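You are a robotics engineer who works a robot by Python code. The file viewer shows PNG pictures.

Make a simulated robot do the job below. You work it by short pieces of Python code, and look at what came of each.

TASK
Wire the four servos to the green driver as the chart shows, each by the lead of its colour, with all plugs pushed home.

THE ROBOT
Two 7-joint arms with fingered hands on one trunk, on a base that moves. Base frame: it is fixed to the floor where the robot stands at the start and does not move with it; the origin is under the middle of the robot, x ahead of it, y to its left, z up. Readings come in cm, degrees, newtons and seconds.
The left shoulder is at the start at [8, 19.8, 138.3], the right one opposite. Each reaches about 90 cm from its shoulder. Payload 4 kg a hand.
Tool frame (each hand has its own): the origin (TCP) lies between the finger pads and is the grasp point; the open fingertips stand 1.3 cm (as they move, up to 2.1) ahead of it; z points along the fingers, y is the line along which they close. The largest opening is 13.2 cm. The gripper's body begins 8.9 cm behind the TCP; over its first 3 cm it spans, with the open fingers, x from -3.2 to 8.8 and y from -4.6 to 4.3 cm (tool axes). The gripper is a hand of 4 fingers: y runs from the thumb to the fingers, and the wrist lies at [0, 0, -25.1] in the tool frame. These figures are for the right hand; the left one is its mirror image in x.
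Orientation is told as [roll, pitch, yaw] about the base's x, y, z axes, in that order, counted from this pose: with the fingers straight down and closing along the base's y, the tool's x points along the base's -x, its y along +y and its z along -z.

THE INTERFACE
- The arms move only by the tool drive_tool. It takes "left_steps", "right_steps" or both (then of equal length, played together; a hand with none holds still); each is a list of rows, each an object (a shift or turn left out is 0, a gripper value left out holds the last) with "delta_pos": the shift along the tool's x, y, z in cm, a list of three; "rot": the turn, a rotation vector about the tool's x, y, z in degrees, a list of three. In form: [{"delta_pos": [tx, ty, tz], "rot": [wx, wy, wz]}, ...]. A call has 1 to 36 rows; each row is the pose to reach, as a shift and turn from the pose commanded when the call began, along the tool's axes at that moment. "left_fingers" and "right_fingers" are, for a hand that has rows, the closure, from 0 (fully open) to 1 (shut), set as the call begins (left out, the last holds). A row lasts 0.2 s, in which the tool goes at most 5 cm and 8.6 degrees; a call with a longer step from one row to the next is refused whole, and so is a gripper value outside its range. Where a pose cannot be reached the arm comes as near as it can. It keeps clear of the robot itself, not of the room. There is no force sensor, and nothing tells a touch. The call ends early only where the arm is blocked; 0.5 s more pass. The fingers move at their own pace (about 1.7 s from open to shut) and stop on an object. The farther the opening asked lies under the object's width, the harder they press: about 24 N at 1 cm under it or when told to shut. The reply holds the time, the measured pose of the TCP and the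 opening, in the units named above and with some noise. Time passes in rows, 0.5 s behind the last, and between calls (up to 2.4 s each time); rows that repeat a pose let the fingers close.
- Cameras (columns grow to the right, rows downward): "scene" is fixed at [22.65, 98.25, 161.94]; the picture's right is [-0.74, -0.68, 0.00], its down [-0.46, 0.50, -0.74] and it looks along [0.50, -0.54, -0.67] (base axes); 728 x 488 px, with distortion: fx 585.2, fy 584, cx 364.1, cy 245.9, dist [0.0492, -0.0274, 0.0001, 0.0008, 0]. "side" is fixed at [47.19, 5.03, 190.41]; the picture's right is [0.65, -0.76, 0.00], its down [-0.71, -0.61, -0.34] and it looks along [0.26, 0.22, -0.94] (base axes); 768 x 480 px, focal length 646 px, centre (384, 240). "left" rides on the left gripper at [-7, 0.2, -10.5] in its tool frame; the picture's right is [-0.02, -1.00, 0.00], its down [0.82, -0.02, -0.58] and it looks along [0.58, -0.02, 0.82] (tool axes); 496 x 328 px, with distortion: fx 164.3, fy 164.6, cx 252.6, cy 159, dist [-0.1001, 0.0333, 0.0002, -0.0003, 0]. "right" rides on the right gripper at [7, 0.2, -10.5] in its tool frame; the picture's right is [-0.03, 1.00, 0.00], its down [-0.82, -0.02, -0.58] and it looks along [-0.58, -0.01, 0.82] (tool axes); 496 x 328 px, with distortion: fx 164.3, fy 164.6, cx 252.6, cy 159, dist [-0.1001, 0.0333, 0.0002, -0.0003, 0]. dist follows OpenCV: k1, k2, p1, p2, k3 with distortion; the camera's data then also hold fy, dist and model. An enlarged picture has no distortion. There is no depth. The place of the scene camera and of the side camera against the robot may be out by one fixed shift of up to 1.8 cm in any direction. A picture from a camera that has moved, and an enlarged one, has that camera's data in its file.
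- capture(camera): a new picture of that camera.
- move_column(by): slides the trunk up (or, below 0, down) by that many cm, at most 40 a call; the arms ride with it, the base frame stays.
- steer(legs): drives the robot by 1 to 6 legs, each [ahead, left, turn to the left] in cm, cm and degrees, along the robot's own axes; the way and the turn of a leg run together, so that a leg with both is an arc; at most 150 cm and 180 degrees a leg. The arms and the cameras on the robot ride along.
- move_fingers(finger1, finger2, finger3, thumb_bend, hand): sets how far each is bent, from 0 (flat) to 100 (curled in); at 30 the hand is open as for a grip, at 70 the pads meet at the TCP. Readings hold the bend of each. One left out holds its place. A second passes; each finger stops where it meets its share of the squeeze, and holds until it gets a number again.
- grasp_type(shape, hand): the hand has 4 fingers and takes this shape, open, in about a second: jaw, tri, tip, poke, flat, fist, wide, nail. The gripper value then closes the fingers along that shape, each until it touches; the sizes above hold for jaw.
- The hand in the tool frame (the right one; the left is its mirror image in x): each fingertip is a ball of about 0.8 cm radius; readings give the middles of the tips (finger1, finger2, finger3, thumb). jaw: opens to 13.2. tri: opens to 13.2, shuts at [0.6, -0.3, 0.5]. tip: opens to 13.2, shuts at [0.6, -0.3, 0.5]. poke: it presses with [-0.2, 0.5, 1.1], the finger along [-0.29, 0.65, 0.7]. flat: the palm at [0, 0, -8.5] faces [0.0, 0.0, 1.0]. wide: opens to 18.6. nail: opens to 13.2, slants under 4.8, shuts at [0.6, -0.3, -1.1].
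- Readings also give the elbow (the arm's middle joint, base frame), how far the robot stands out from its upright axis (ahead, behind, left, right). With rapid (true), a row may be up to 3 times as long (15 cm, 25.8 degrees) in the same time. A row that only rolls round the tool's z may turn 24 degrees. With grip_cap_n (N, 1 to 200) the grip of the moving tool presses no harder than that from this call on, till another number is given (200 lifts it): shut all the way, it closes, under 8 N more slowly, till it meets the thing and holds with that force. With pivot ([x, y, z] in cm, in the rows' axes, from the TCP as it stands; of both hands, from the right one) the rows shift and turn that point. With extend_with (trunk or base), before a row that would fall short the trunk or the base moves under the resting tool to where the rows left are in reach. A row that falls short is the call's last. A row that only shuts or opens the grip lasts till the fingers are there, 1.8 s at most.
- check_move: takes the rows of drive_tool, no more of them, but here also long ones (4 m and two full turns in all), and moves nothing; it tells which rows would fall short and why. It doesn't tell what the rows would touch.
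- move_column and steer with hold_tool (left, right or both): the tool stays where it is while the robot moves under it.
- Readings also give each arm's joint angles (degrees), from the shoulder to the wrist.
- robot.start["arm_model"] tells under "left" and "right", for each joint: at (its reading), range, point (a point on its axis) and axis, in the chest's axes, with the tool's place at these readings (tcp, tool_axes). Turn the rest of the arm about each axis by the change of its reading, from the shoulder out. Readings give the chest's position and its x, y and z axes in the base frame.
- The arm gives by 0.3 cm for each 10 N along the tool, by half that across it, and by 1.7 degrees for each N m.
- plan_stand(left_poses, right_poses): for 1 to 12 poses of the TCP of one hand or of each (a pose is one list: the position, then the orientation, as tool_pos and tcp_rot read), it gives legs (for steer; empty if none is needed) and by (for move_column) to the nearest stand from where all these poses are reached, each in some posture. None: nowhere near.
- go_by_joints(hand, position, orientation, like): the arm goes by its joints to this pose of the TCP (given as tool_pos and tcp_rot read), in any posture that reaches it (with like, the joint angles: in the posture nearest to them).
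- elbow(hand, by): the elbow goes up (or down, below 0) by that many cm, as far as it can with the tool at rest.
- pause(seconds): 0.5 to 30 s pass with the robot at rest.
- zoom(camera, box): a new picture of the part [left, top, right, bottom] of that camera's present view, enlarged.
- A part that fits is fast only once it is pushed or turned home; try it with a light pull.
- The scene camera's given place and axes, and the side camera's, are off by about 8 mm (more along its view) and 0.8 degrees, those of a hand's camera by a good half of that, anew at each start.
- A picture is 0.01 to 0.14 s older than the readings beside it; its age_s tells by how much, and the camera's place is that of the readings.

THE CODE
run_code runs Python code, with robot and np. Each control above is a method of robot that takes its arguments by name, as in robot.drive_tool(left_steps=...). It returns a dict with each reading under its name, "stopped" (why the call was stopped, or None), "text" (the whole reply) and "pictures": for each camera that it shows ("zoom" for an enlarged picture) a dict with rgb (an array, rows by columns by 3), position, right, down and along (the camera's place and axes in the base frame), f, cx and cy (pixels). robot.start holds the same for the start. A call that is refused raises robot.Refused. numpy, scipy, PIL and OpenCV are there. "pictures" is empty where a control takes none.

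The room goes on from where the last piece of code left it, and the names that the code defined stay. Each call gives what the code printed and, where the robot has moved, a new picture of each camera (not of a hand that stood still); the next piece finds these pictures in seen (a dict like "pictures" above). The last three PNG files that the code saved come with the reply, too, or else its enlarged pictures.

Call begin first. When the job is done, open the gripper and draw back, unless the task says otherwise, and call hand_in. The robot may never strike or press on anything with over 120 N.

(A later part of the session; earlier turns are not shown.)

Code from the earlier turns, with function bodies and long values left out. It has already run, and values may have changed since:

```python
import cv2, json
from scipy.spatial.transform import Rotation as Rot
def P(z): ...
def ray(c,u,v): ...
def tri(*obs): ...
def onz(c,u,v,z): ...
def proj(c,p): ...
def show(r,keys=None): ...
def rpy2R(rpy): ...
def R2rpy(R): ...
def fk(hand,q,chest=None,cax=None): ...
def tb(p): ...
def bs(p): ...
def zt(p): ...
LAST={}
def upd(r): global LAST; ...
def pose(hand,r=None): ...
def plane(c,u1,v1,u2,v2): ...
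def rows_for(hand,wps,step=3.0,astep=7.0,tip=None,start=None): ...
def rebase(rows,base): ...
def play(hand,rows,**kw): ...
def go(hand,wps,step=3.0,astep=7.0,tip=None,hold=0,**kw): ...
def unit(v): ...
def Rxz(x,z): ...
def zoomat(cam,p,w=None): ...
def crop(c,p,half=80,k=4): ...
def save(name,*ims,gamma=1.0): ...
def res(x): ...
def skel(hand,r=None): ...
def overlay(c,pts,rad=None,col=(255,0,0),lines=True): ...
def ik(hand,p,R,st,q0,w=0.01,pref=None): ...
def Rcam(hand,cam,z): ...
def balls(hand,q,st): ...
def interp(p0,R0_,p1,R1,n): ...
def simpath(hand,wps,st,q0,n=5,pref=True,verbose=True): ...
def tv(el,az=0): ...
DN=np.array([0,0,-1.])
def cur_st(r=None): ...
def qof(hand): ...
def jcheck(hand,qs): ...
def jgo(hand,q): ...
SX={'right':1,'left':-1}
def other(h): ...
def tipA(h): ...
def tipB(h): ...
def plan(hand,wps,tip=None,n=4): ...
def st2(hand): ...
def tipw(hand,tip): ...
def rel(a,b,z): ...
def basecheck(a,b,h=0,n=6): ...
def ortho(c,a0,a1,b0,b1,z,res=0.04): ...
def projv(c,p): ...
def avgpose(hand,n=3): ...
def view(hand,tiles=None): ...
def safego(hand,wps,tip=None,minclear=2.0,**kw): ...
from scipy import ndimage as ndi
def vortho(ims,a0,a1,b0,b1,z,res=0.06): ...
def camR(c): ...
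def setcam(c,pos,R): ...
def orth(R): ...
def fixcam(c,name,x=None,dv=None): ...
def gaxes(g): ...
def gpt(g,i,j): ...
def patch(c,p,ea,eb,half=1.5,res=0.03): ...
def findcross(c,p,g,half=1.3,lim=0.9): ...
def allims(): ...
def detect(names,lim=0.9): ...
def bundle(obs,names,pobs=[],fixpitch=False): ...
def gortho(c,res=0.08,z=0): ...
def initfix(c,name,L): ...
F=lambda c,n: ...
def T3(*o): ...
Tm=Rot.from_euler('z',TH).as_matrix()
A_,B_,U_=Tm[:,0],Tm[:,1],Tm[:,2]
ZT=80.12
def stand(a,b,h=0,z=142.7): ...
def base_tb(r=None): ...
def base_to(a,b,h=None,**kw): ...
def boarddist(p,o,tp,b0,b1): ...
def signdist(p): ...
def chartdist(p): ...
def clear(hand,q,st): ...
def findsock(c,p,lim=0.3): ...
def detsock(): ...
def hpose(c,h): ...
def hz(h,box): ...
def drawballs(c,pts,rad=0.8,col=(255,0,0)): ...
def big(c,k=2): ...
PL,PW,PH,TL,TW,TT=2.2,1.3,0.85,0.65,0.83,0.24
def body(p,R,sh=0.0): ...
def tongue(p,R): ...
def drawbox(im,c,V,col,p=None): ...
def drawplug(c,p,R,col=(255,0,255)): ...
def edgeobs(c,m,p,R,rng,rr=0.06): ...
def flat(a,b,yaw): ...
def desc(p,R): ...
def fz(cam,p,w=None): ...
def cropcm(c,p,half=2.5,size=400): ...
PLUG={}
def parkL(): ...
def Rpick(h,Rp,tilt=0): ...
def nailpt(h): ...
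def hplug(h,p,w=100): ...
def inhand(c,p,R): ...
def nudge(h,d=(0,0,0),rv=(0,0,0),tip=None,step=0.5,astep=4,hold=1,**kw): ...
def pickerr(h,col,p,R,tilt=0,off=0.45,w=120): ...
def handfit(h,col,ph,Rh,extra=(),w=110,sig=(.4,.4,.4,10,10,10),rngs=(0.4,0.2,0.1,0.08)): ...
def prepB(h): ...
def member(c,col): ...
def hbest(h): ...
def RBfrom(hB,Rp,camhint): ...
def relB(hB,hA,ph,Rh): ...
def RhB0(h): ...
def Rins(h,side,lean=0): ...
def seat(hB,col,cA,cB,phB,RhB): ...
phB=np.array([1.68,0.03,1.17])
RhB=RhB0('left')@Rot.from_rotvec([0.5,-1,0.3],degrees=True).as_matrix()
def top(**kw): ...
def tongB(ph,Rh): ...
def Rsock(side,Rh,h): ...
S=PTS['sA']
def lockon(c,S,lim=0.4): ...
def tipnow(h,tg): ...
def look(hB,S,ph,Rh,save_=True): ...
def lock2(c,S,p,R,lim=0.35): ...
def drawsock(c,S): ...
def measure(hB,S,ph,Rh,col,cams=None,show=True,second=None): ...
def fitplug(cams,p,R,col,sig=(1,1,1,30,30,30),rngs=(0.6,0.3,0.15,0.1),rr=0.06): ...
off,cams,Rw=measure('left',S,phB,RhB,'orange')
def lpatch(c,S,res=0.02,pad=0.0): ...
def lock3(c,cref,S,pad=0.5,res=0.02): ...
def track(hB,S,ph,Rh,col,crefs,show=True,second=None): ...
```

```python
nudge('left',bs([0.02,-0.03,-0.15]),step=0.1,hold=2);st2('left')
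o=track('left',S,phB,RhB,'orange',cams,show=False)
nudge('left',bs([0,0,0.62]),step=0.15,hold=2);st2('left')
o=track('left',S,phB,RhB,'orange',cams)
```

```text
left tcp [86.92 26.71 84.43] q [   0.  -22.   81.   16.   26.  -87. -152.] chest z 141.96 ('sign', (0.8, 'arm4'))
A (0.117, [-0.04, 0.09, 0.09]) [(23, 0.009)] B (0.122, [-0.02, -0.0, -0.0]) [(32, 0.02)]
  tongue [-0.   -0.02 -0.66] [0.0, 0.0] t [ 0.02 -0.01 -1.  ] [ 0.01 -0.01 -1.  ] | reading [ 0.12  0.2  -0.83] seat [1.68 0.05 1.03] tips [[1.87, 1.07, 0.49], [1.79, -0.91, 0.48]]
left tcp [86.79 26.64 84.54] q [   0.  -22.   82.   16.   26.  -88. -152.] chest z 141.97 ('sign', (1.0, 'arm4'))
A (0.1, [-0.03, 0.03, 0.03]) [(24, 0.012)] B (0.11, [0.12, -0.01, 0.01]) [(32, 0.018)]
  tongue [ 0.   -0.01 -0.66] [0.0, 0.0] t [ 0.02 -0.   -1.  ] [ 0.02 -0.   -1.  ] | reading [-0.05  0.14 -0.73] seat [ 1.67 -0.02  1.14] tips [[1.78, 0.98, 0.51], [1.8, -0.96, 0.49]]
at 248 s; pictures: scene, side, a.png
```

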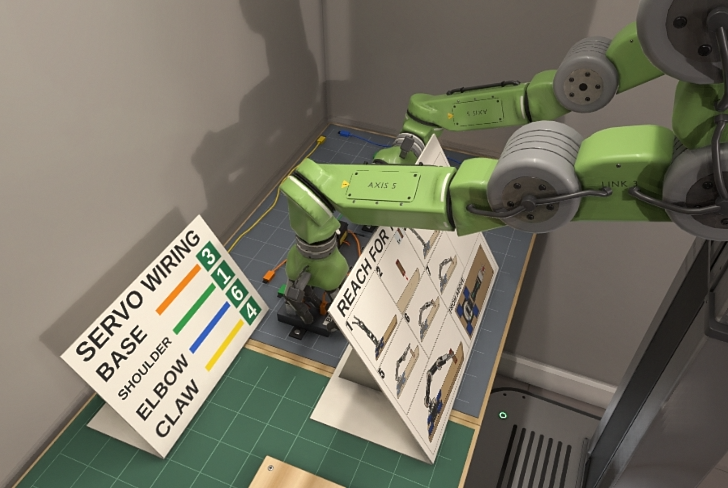

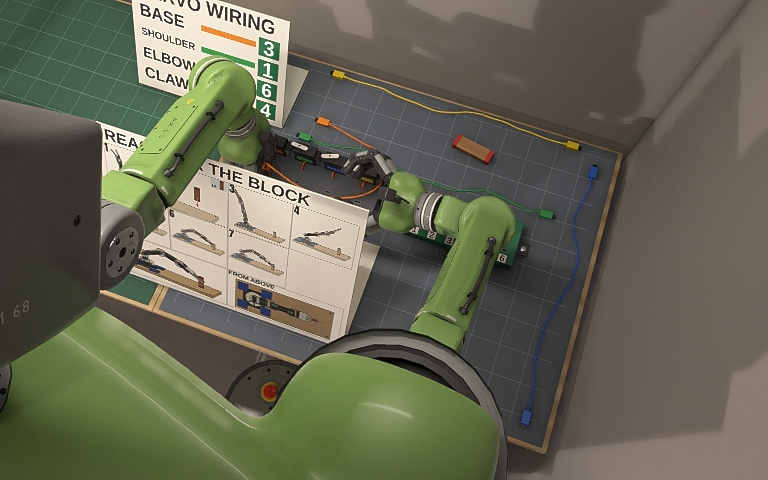

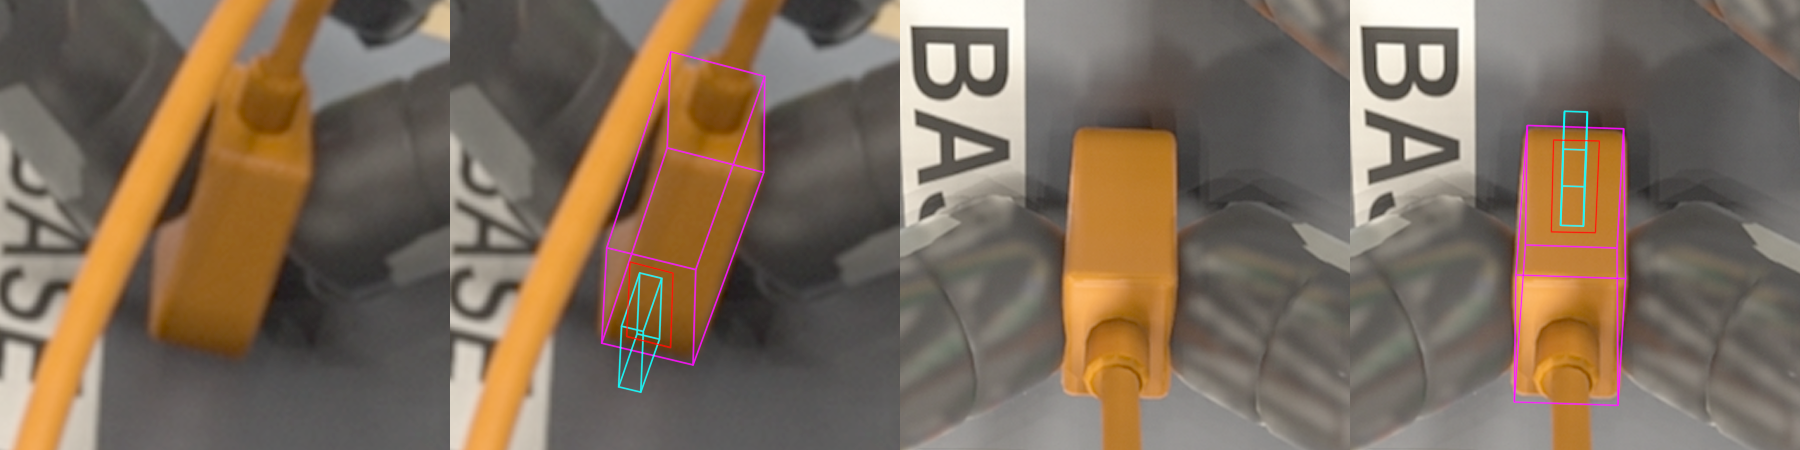

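```python
nudge('left',bs([0,0,0.22]),step=0.1,hold=2)
o=track('left',S,phB,RhB,'orange',cams,show=False)
if o[2]<-0.6:
    nudge('left',bs([0,0,-0.2]),step=0.1,hold=1)
    r=upd(robot.move_fingers(finger2=64,finger3=66,hand='left'));print(r['left_fingertips'])
    nudge('left',bs([-0.2,0.3,3.0]),step=0.6);st2('left')
    r=upd(robot.move_fingers(finger2=58,finger3=60,hand='left'))
    nudge('left',bs([0,2.5,6.0]),step=1);st2('left')
    save('a',big(hplug('right',S+[0,0,3],130),1.5),big(hplug('left',S+[0,0,1],130),1.5),gamma=0.7)
```

```text
A (0.089, [-0.03, 0.03, 0.03]) [(26, 0.01)] B (0.106, [0.1, 0.01, -0.01]) [(32, 0.016)]
  tongue [-0.   -0.04 -0.63] [0.01, 0.01] t [ 0.03  0.   -1.  ] [ 0.02  0.   -1.  ] | reading [-0.07  0.13 -0.72] seat [ 1.66 -0.04  1.23] tips [[1.78, 0.98, 0.51], [1.8, -0.96, 0.49]]
[[-1.78, 2.88, 0.49], [1.77, 1.66, 0.52], [1.77, -1.3, 0.7], [-1.71, -1.16, 0.48]]
left tcp [86.63 26.91 87.75] q [   0.  -27.   87.   21.   28.  -95. -150.] chest z 141.88 ('sign', (3.4, 'arm4'))
left tcp [86.57 29.53 93.85] q [   4.  -31.   90.   34.   37. -112. -145.] chest z 140.86 ('sign', (4.6, 'palm'))
at 257 s; pictures: scene, left, side, a.png
```

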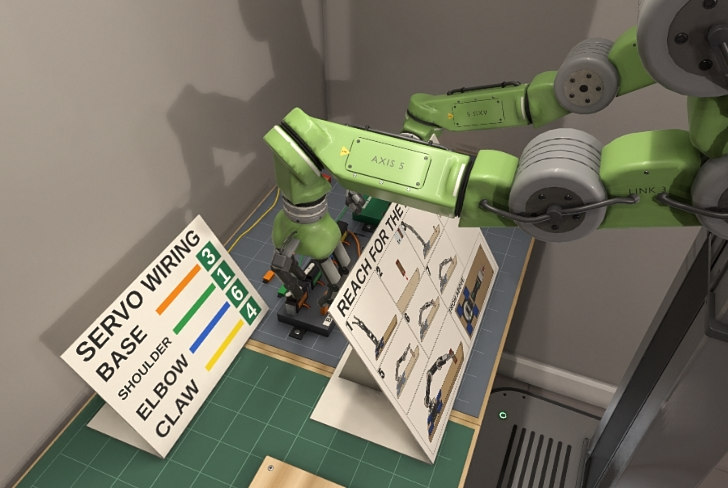

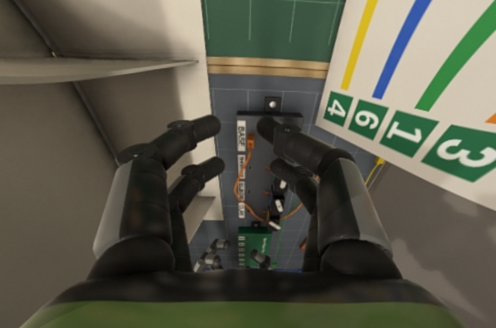

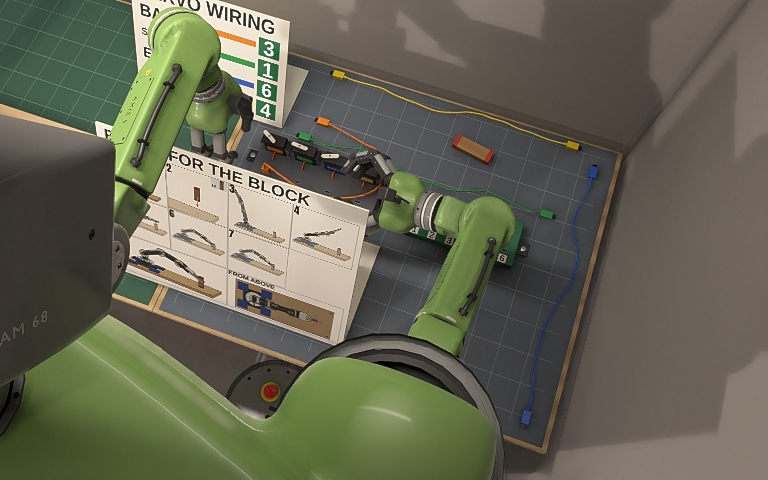

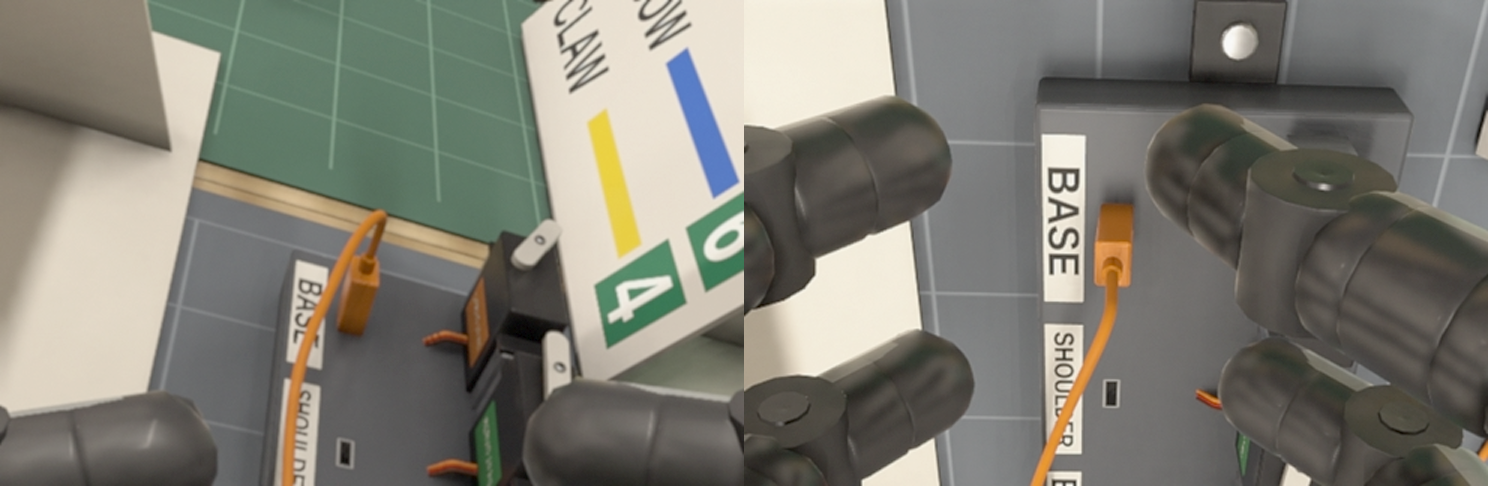

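```python
REFS={'sA':cams}
safego('right',[(bs([85,2,97]),None),(bs([88,-14,102]),Rcam('right',[-1,0,0],DN))],step=2);st2('right')
safego('left',[(bs([89,22,100]),None),(bs([93,15,100]),Rcam('left',[-1,0,0],DN)),(bs([95,15,98]),Rcam('left',[0,-1,0],DN))],step=2);st2('left')
r=upd(robot.grasp_type(shape='nail',hand='left'));r=upd(robot.drive_tool(left_steps=[{}],left_fingers=0.835))
p,R=PLUG['oL'];c=hplug('left',p,120);p,R,info=fitplug([c,fz('scene',p)],p,R,'orange',sig=(1,1,.01,.1,.1,20));print(desc(p,R),info);PLUG['oL']=(p,R)
def HO(hA,el=70,pitch=0,yaw=0):
    """plug attitude at the hand-over: tongue down and toward the robot, hand A pointing inward"""
    s=SX[hA];t=tv(el,180);n=np.array([0,-s,0.]);Rp=np.array([t,np.cross(n,t),n]).T
    return Tm@Rot.from_euler('z',yaw*s,degrees=True).as_matrix()@Rot.from_euler('x',-pitch*s,degrees=True).as_matrix()@Rp
def RhA0(h): return np.array([[-SX[h],0,0],[0,SX[h],0],[0,0,-1.]]).T
for a in (40,45):
  for pitch,yaw,G in [(20,0,[95,0,97]),(20,15,[95,0,97]),(30,0,[95,0,96]),(25,10,[95,1,99]),(15,10,[96,1,101])]:
    Rp=HO('left',70,pitch,yaw);st=stand(a,2,-2,141.5);Ra=Rp@RhA0('left').T;Rb=RBfrom('right',Rp,-A_)
    q,e=ik('left',bs(G)-Ra@[-2.14,0,-.63],Ra,st,[0,20,40,5,120,-100,30],pref=True);q2,e2=ik('right',bs(G)-Rp[:,0]*7-Rb@tipB('right'),Rb,st,[0,20,60,5,60,-140,-20],pref=True)
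    print(a,pitch,yaw,G,q.round(0),round(e,1),clear('left',q,st)['sign'],clear('left',q,st)['chart'],'|',q2.round(0),round(e2,1),clear('right',q2,st)['back'])
save('a',drawplug(big(c,1.5),p,R),gamma=0.8)
```

```text
right tcp [ 88.01 -13.77 101.92] q [   1.  -14.   71.   56.   61. -149.  -32.] chest z 141.04 ('sign', (12.6, 'knuckle'))
left tcp [94.88 14.86 97.91] q [ -14.    4.   84.    1.   34. -108.   50.] chest z 140.72 ('sign', (11.9, 'arm3'))
pos [100.68  19.11  80.55] t [0.04 1.   0.  ] n [-0. -0.  1.] [(29, 0.04), (29, 0.029)]
40 20 0 [95, 0, 97] [   5.   13.   49.    2.  102. -101.   25.] 0.0 (0.6, 'arm4') (8.5, 'wrist') | [  -9.   39.   48.    2.   72. -134.  -34.] 0.0 (4.9, 'wrist')
40 20 15 [95, 0, 97] [   4.   58.  -11.    7.  100. -111.   18.] 0.0 (6.1, 'arm3') (3.6, 'wrist') | [  -8.   25.   64.    2.   72. -129.  -24.] 0.0 (8.0, 'wrist')
40 30 0 [95, 0, 96] [  3.   7.  59.   2.  91. -96.  29.] 0.0 (2.1, 'arm4') (10.3, 'wrist') | [  -4.   38.   44.    2.   78. -131.  -43.] 0.0 (4.9, 'wrist')
40 25 10 [95, 1, 99] [   5.   21.   44.    2.   99. -112.   31.] 0.0 (4.0, 'arm3') (7.4, 'wrist') | [  -7.   27.   62.    2.   78. -132.  -27.] 0.0 (7.3, 'wrist')
40 15 10 [96, 1, 101] [   6.   33.   28.    2.  109. -117.   29.] 0.0 (4.3, 'arm3') (5.0, 'wrist') | [ -11.   38.   54.    2.   74. -138.  -16.] 0.0 (5.5, 'wrist')
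45 20 0 [95, 0, 97] [   5.   -5.   67.    2.  102. -101.   26.] 0.0 (0.4, 'arm4') (8.5, 'wrist') | [ -10.   19.   70.    2.   76. -139.  -28.] 0.0 (4.9, 'wrist')
45 20 15 [95, 0, 97] [   4.   17.   44.    2.  104. -117.   28.] 0.0 (3.1, 'arm3') (3.5, 'wrist') | [  -8.    7.   83.    2.   74. -131.  -21.] 0.0 (8.0, 'wrist')
45 30 0 [95, 0, 96] [  3. -10.  76.   2.  91. -96.  29.] 0.0 (2.2, 'arm4') (10.3, 'wrist') | [  -5.   18.   68.    2.   81. -136.  -38.] 0.0 (4.9, 'wrist')
45 25 10 [95, 1, 99] [   5.    2.   65.    2.   99. -113.   33.] 0.0 (3.5, 'arm3') (7.4, 'wrist') | [  -7.   10.   82.    2.   80. -135.  -24.] 0.0 (7.3, 'wrist')
45 15 10 [96, 1, 101] [   6.   10.   54.    2.  111. -119.   34.] 0.0 (3.1, 'arm3') (5.0, 'wrist') | [ -12.   20.   76.    2.   78. -143.  -10.] 0.0 (5.5, 'wrist')
at 271 s; pictures: scene, right, left, side, a.png
```

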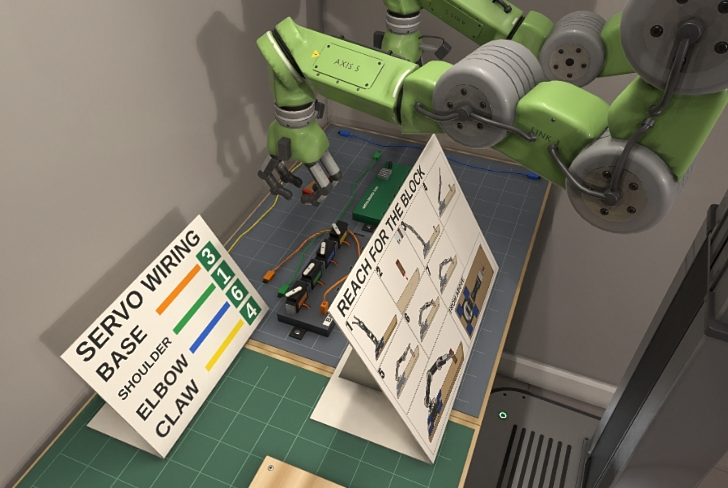

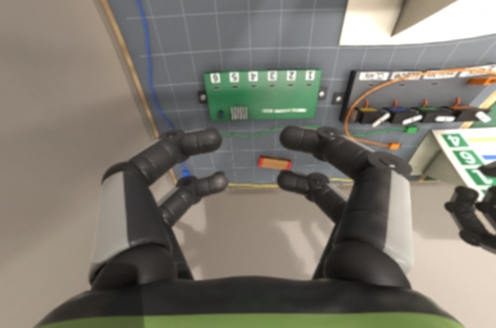

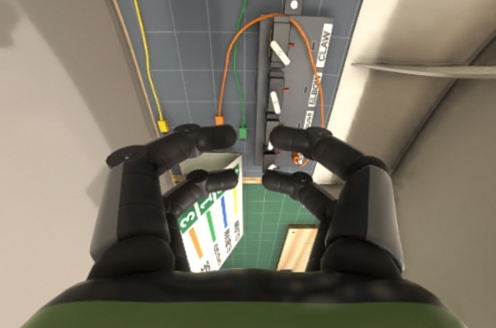

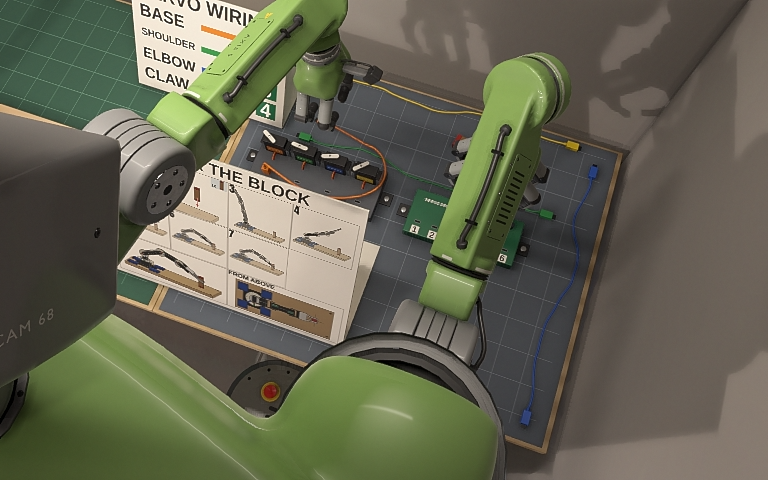

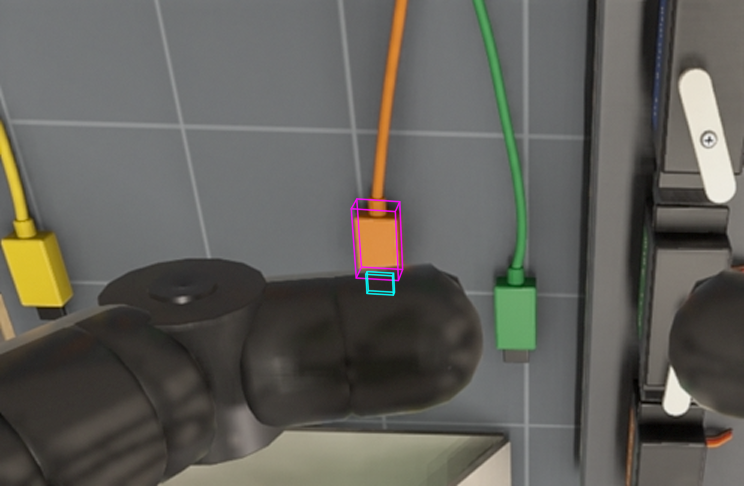

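```python
def Rpick(h,Rp,tilt=0,roll=0):
    """roll>0 leans the wrist toward the back wall"""
    t=Rp[:,0].copy();t[2]=0;t=unit(t);w=np.cross(U_,t);w=w*np.sign(w@A_+1e-6)
    z=unit(-U_+t*np.tan(np.radians(tilt))-w*np.tan(np.radians(roll)))
    return Rxz(-t*SX[h],z)
def pickerr(h,col,p,R,tilt=0,roll=0,off=0.45,w=120):
    c=hplug(h,p,w);p1,R1,info=fitplug([c],p,R,col,sig=(1,1,.01,.1,.1,20),rngs=(0.45,0.3,0.15,0.1));hp,HR=c['hp']
    tg=p1+off*R1[:,0];tg[2]=ZT;d=tg-(hp+HR@nailpt(h));rv=Rot.from_matrix(Rpick(h,R1,tilt,roll)@HR.T).as_rotvec(degrees=True)
    # height also from the plug's apparent size and from the reading
    p2,R2,_=fitplug([c],p1,R1,col,sig=(1,1,.5,.1,.1,5),rngs=(0.1,0.08));zs=(hp+HR@nailpt(h))[2]-(p2[2]-PH/2);zr=tipw(h,nailpt(h))[2]-ZT
    print('plug',desc(p1,R1),info,'to go',tb(d),'turn',tb(rv),'height: cam %.2f reading %.2f size %.2f'%(-d[2],zr,zs))
    dz=(-d[2]+zr)/2+d[2];los=unit(p1-c['position']);d=d+los/-los[2]*dz
    return d,rv,c,p1,R1
safego('right',[(bs([82,-18,102]),None)]);top()
if basecheck(44.5,3,-2)>2: base_to(44.5,3)
p,R=flat(100.75,19.4,88);RP=Rpick('left',R,3,3);tgt=p+0.4*R[:,0];tgt[2]=ZT
safego('left',[(tgt+[0,0,10]-2*B_,RP),(tgt+[0,0,3.5],RP)],tip=nailpt('left'),hold=1,step=2,minclear=1.0);st2('left')
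print(clear('left',qof('left'),cur_st()),LAST['left_opening'])
d,rv,c,p1,R1=pickerr('left','orange',p,R,3,3,0.38)
save('a',drawplug(big(c,1.5),p1,R1),gamma=0.8)
```

```text
chest 143.0
basecheck [('back', (9.1, 'knuckle')), ('right', (7.7, 'knuckle'))]
base [43.79  2.94 -1.88]
left tcp [100.6   21.84  83.46] q [ -1.  13.  49.  12.  25. -92.  28.] chest z 141.33 ('chart', (1.5, 'palm'))
{'sign': (4.0, 'arm3'), 'chart': (1.5, 'palm'), 'back': (7.8, 'wrist'), 'right': (48.8, 'cam')} 2.13
plug pos [100.67  19.43  80.55] t [ 0.03  1.   -0.  ] n [-0.  0.  1.] [(44, 0.006)] to go [ 0.21 -0.24 -3.7 ] turn [0.38 0.37 0.35] height: cam 3.70 reading 3.49 size 3.66
at 278 s; pictures: scene, right, left, side, a.png
```

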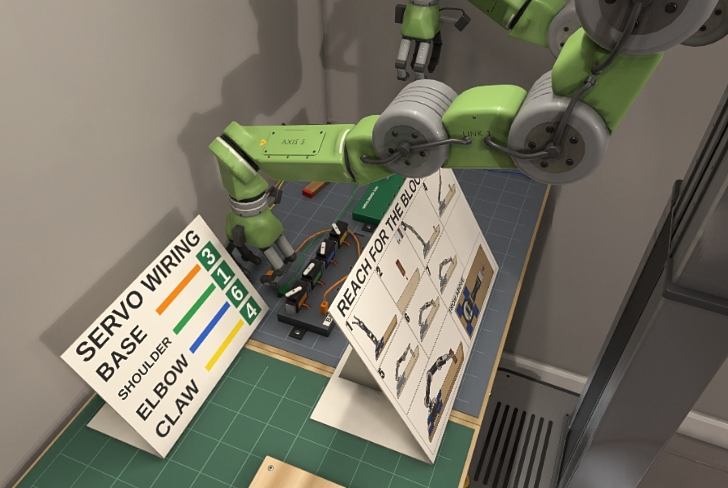

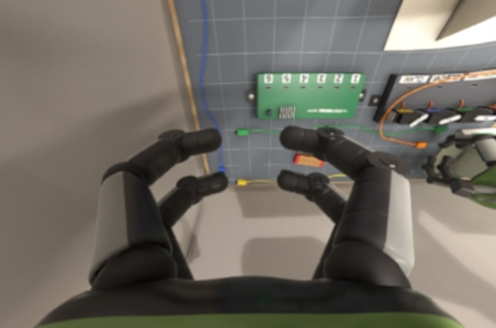

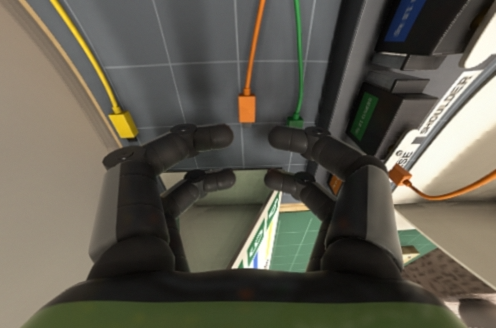

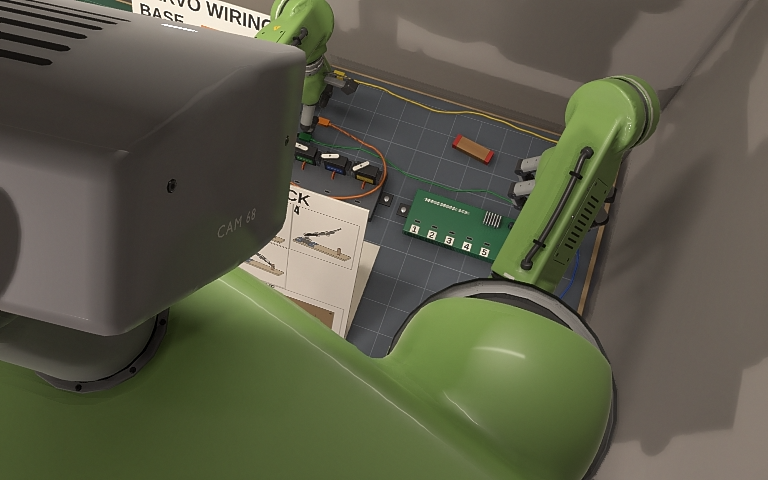

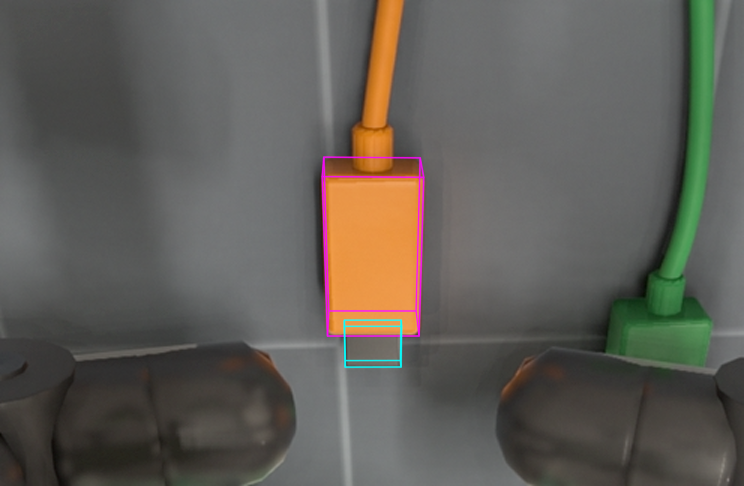

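```python
def keepup(h,lim=2.5):
    if clear(h,qof(h),cur_st())['sign'][0]<lim:
        upd(robot.elbow(hand=h,by=10));print('elbow',clear(h,qof(h),cur_st())['sign'])
nudge('left',d+[0,0,1.8],rv,nailpt('left'));keepup('left',3.5)
d,rv,c,p1,R1=pickerr('left','orange',p1,R1,3,3,0.38)
nudge('left',d+[0,0,0.5],rv,nailpt('left'),hold=2);keepup('left')
d,rv,c,p1,R1=pickerr('left','orange',p1,R1,3,3,0.38)
nudge('left',d+[0,0,-0.04],(0,0,0),nailpt('left'),step=0.3,hold=2);st2('left')
d,rv,c,p1,R1=pickerr('left','orange',p1,R1,3,3,0.38)
print(LAST['left_fingertips'],inhand(c,p1,R1)[0])
save('a',big(hplug('left',p1,170),1.5),gamma=0.8)
```

```text
elbow (4.1, 'arm3')
plug pos [100.56  19.43  80.55] t [ 0.03  1.   -0.  ] n [-0.  0.  1.] [(42, 0.004)] to go [ 0.24  0.01 -1.9 ] turn [-0.14  0.   -0.17] height: cam 1.90 reading 1.70 size 1.89
plug pos [100.78  19.45  80.54] t [ 0.03  1.   -0.  ] n [-0.  0.  1.] [(41, 0.008)] to go [-0.02 -0.06 -0.51] turn [-0.03  0.02  0.3 ] height: cam 0.51 reading 0.43 size 0.65
left tcp [100.85  21.48  80.1 ] q [ -1.  20.  39.  11.  22. -86.  27.] chest z 140.93 ('chart', (1.9, 'palm'))
plug pos [100.66  19.36  80.54] t [ 0.03  1.   -0.  ] n [-0.  0.  1.] [(41, 0.005)] to go [-0.06  0.   -0.18] turn [-0.1  -0.04  0.19] height: cam 0.18 reading 0.11 size 0.23
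[[-1.79, 1.88, -1.11], [1.76, 1.82, -1.09], [1.75, -1.94, -1.1], [-1.82, -1.88, -1.13]] [-2.17 -0.07 -0.49]
at 282 s; pictures: scene, left, side, a.png
```

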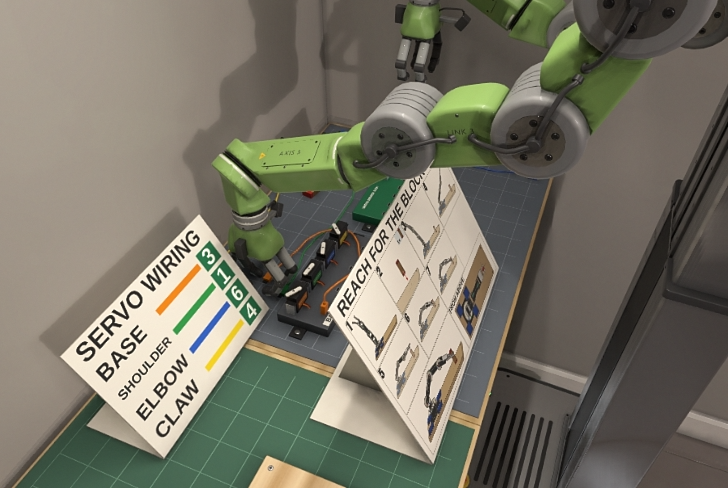

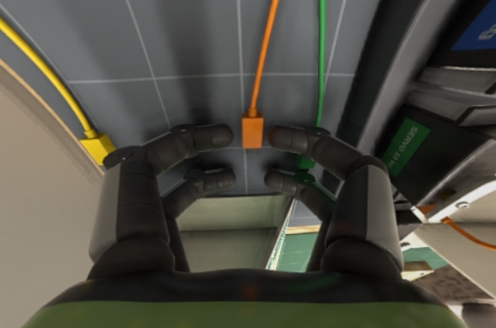

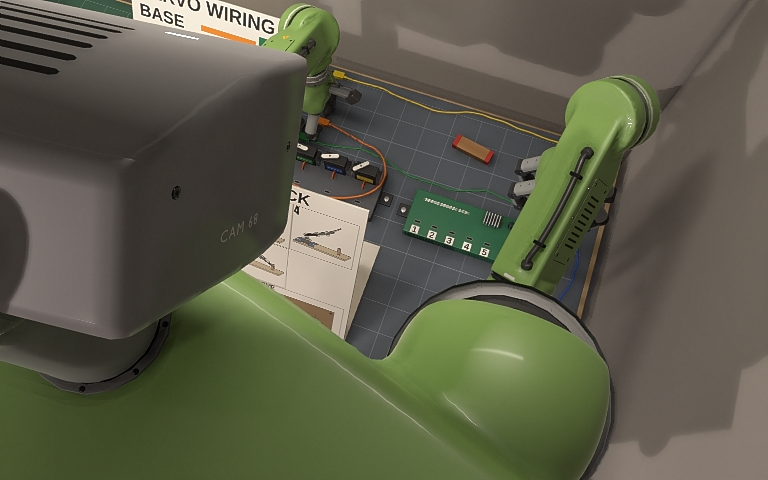

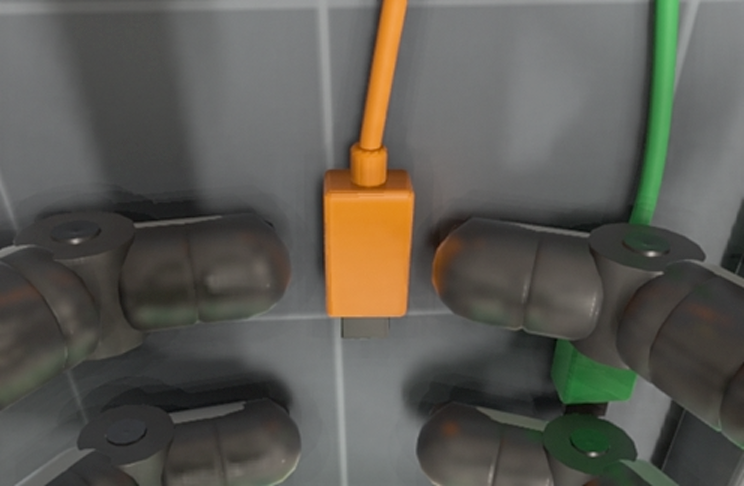

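```python
nudge('left',bs([-0.06,0,-0.24]),step=0.3,hold=2)
d,rv,c,p1,R1=pickerr('left','orange',p1,R1,3,3,0.38);ph,Rh=inhand(c,p1,R1);print(ph,LAST['left_fingertips'])
r=upd(robot.drive_tool(left_steps=[{}],left_fingers=1.0,grip_cap_n=5));r=upd(robot.pause(seconds=1.0));print(r['left_fingertips'])
nudge('left',[0,0,3.0],step=0.6);print(LAST['left_fingertips'])
pw=tipw('left',ph)
c,p1,R1,phA,RhA=handfit('left','orange',ph,Rh,sig=(.3,.3,.1,6,4,4),rngs=(0.3,0.15,0.08))
save('a',drawplug(big(c,1.5),p1,R1),drawplug(cropcm(fz('scene',pw),pw,3,490),p1,R1),gamma=0.8)
```

```text
plug pos [100.59  19.4   80.54] t [ 0.03  1.   -0.  ] n [-0.  0.  1.] [(41, 0.007)] to go [-0.12  0.08 -0.17] turn [0.09 0.22 0.22] height: cam 0.17 reading 0.02 size 0.11
[-2.09 -0.13 -0.5 ] [[-1.84, 1.79, -1.15], [1.76, 1.82, -1.09], [1.75, -1.94, -1.1], [-1.82, -1.88, -1.13]]
[[-1.87, 1.33, -1.13], [1.76, 0.58, -1.22], [1.77, -0.75, -1.24], [-1.79, -1.25, -1.08]]
[[-1.87, 1.33, -1.13], [1.76, 0.58, -1.22], [1.77, -0.75, -1.24], [-1.79, -1.25, -1.08]]
left in hand [-2.1   0.05 -0.52] t [1.   0.03 0.04] n [ 0.05 -0.02 -1.  ] [(40, 0.012)] | world pos [100.63  19.6   83.31] t [0.07 1.   0.01] n [ 0.03 -0.01  1.  ]
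at 286 s; pictures: scene, left, side, a.png
```

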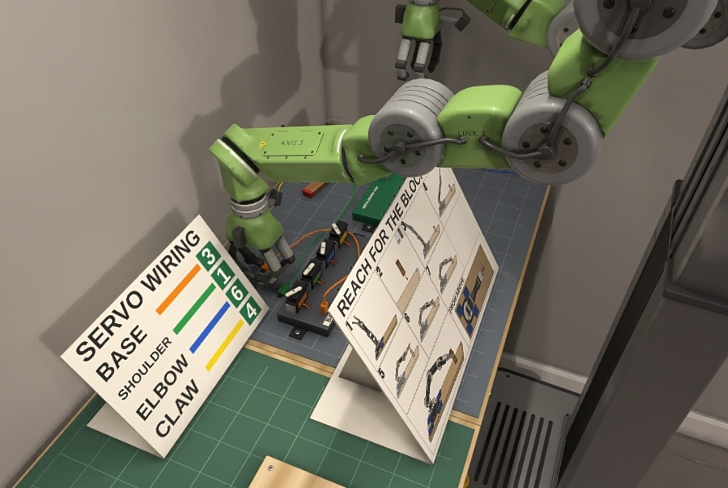

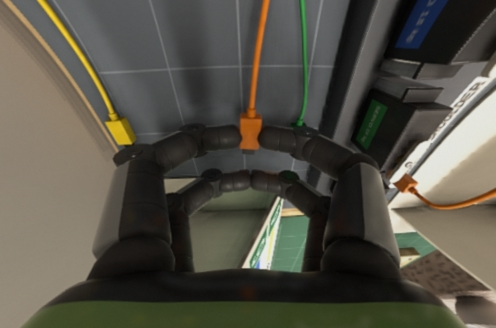

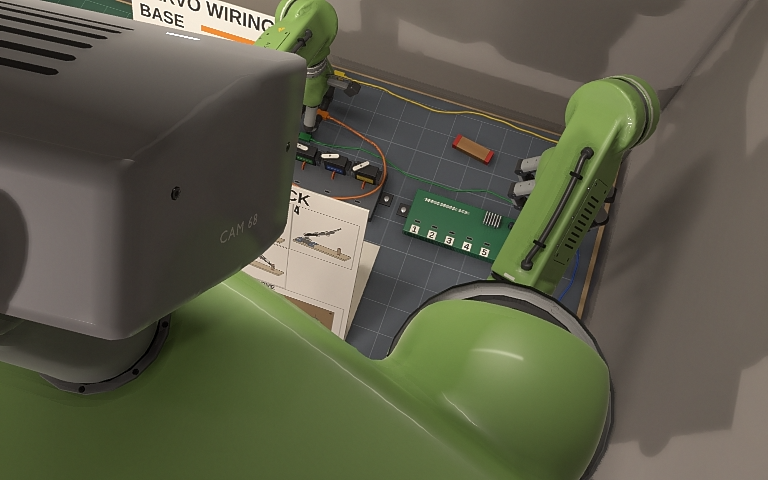

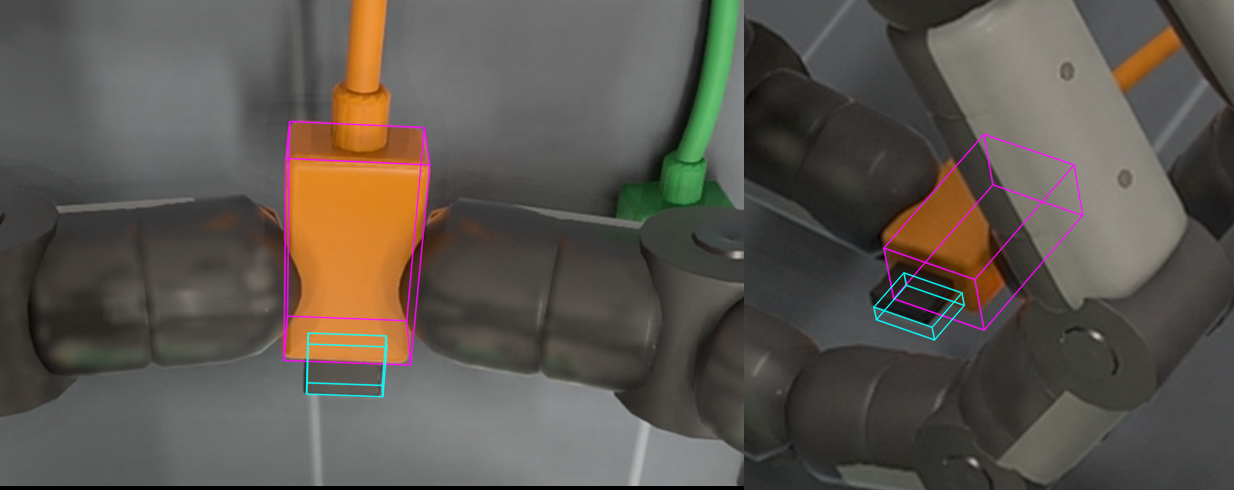

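```python
phA=np.array([-2.11,0.04,-0.57]);RhA=Rh=np.array([unit([1,0.03,0.04]),[0,-1,0],[0,0,-1]]).T;RhA[:,1]=unit(np.cross(RhA[:,2],RhA[:,0]));RhA[:,2]=np.cross(RhA[:,0],RhA[:,1]);print(RhA,RhA0('left'))
prepB('right')
Rp=HO('left',70,30,10);RA=Rp@RhA.T;G=np.array([95,1,99.])
wA=[(bs([99.5,15,92]),Rcam('left',[0,-1,0],DN)),(bs([97,7,97]),Rcam('left',[1,-.3,0],[0,-.2,-1])),(bs(G),RA)]
plan('left',wA,phA)
safego('left',wA[:2],tip=phA,step=2,astep=6);st2('left')
```

```text
[[ 1.    0.03  0.04]
 [ 0.03 -1.    0.  ]
 [ 0.04  0.   -1.  ]] [[ 1.  0.  0.]
 [ 0. -1.  0.]
 [ 0.  0. -1.]]
[[1.79, 2.54, 1.16], [-1.83, 4.76, 1.12], [-1.76, -4.82, 1.11], [1.81, -5.95, 0.6]]
   [ -1.  18.  50.   2.  22. -86.  27.] 0.0 ('chart', (1.6, 'palm'))
   [ -5.   0.  79.   2.  30. -98.  37.] 0.0 ('chart', (2.9, 'palm'))
   [ -12.  -14.   95.    8.   43. -103.  119.] 0.01 ('chart', (7.8, 'knuckle'))
   [   2.    0.   72.    2.   92. -110.   38.] 0.01 ('sign', (4.7, 'arm3'))
left tcp [95.04  7.32 96.41] q [ -12.  -14.   96.    5.   43. -103.  119.] chest z 140.93 ('sign', (10.5, 'arm3'))
at 295 s; pictures: scene, right, left, side
```

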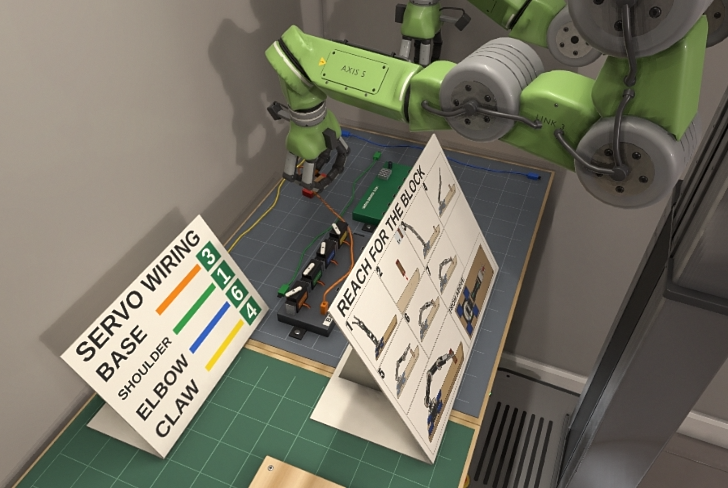

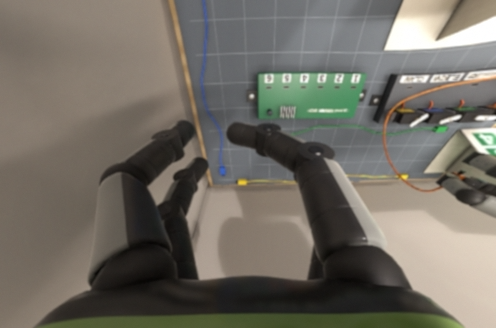

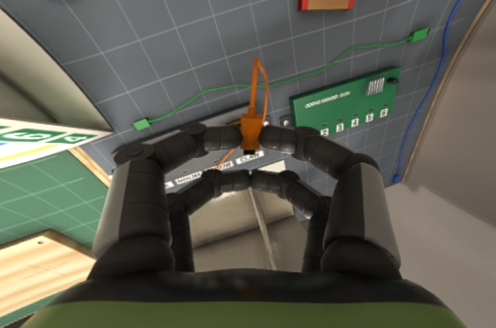

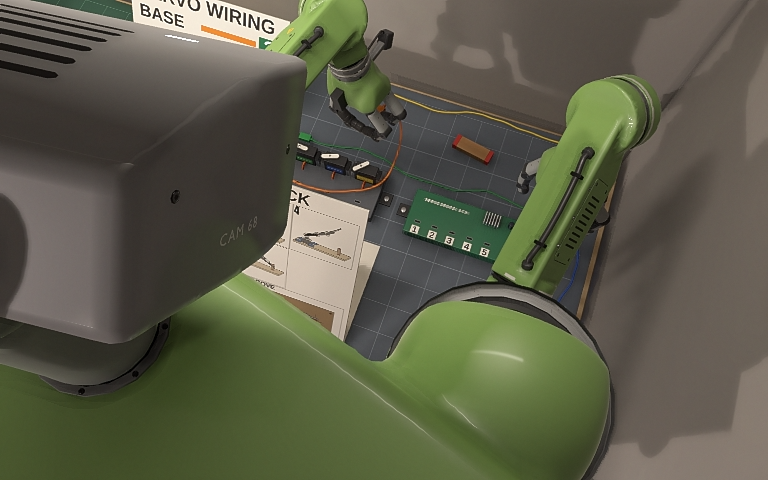

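```python
def prepB(h):
    upd(robot.drive_tool(**{h+'_steps':[{}]},grip_cap_n=200))
    upd(robot.grasp_type(shape='jaw',hand=h))
    for i in range(4):
        upd(robot.move_fingers(finger1=92,finger2=58,finger3=58,thumb_bend=45,hand=h))
        f=LAST[h+'_fingertips']
        if f[0][2]<-2.5 and abs(f[1][1]-2.9)<0.25: break
    print(LAST[h+'_fingertips'])
prepB('right')
G=np.array([95,5.5,98.])
safego('left',[(bs(G),RA)],tip=phA,step=2,astep=6,hold=1);keepup('left',3);st2('left')
c,p1,R1,ph,Rh=handfit('left','orange',phA,RhA,sig=(.3,.3,.08,4,4,4),rngs=(0.2,0.1,0.08))
save('a',drawplug(big(c,1.5),p1,R1),big(hplug('right',bs([92,10,92]),200),1.5),gamma=0.8)
```

```text
[[1.78, -1.87, -2.87], [-1.82, 3.03, 0.46], [-1.8, -2.99, 0.54], [1.74, -4.87, 0.47]]
left tcp [94.3   6.2  96.11] q [   7.    0.   67.    8.   94. -117.   40.] chest z 140.93 ('sign', (3.4, 'arm3'))
left in hand [-2.09  0.03 -0.56] t [1.   0.02 0.03] n [ 0.03 -0.02 -1.  ] [(37, 0.005)] | world pos [94.86  5.44 98.19] t [-0.26  0.53 -0.81] n [0.13 0.85 0.51]
at 304 s; pictures: scene, right, left, side, a.png
```

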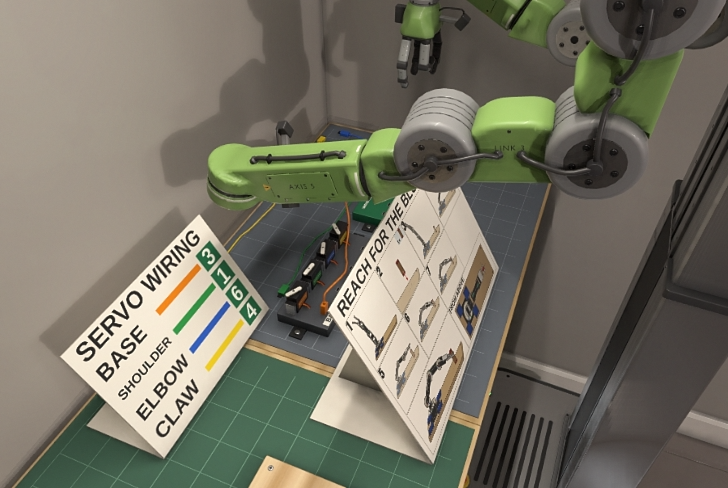

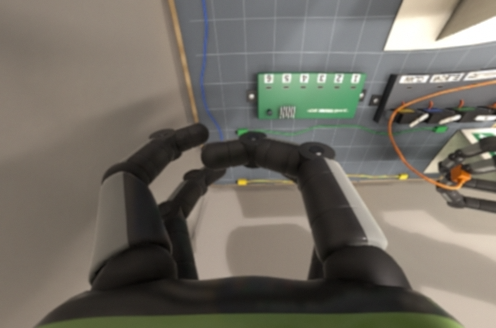

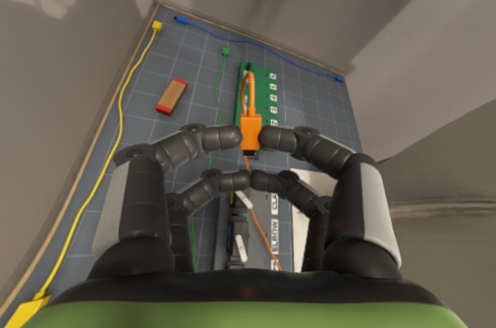

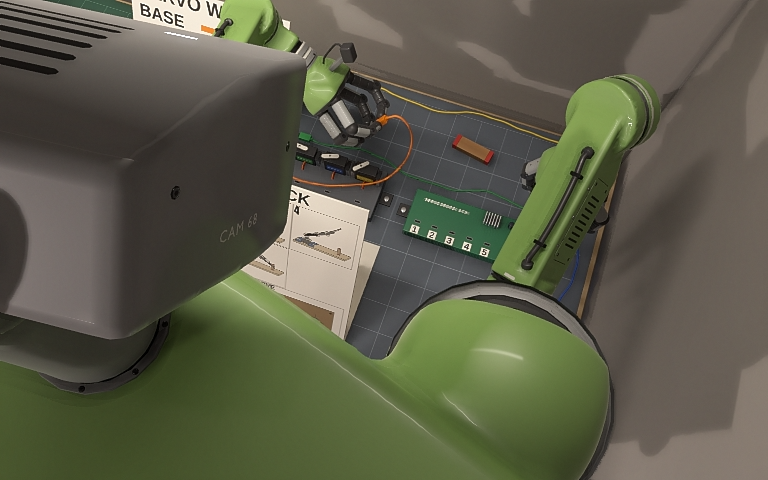

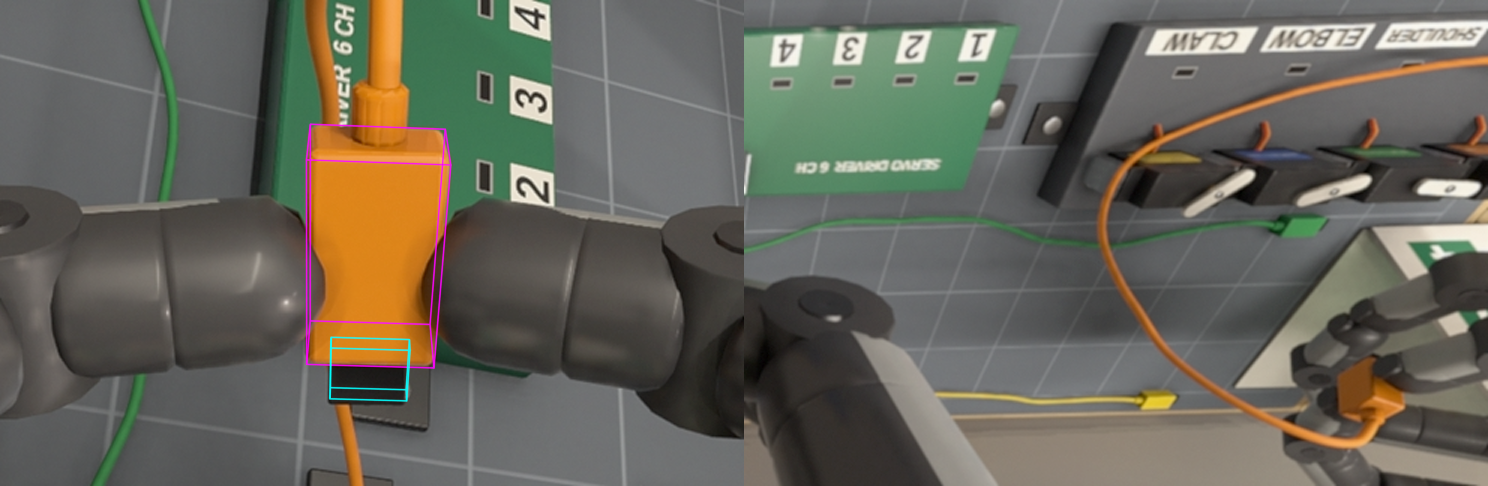

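```python
phA,RhA=ph,Rh
pa,Ra=hbest('left');Gw=pa+Ra@ph;Rp=Ra@Rh;tw=Rp[:,0];RB=RBfrom('right',Rp,-A_);cs=RB[:,0]*SX['right']
print(tb(cs))
wB=[(Gw-8*tw+3.5*cs-5*B_,RB),(Gw-7*tw+3.5*cs,RB),(Gw-2.5*tw+3*cs,RB)]
plan('right',wB,tipB('right'))
safego('right',wB,tip=tipB('right'),step=2,hold=1);st2('right');st2('left')
e,Gw,Rp,Rb=relB('right','left',ph,Rh)
safego('right',[(Gw-2.5*tw,RB)],tip=tipB('right'),step=0.6,hold=1)
e,Gw,Rp,Rb=relB('right','left',ph,Rh)
save('a',big(hplug('left',Gw-tw*1.5,170),1.5),cropcm(fz('side',Gw),Gw,6,490),gamma=0.7)
```

```text
[-0.96 -0.03  0.29]
   [   8.  -37.   95.   52.   56. -142.  -45.] 0.0 ('right', (8.1, 'knuckle'))
   [  -1.   -2.   94.    2.   87. -140.  -27.] 0.01 ('right', (9.6, 'wrist'))
   [  -8.   -2.   93.    2.   83. -131.  -28.] 0.0 ('back', (10.9, 'wrist'))
   [ -11.   -3.   89.    2.   77. -122.  -33.] 0.0 ('sign', (10.2, 'cam'))
right tcp [ 91.24   3.9  101.93] q [ -11.   -5.   79.   21.   83. -132.  -23.] chest z 140.89 ('sign', (10.2, 'cam'))
left tcp [94.45  6.28 96.09] q [   7.    0.   67.    8.   94. -117.   40.] chest z 140.89 ('sign', (3.3, 'arm3'))
B tip in plug axes (t,w,n) [-2.44  3.07  0.04] B z [ 1.  0. -0.] B y [ 0. -0.  1.]
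B tip in plug axes (t,w,n) [-2.57 -0.1  -0.16] B z [ 1. -0. -0.] B y [0. 0. 1.]
at 312 s; pictures: scene, right, side, a.png
```

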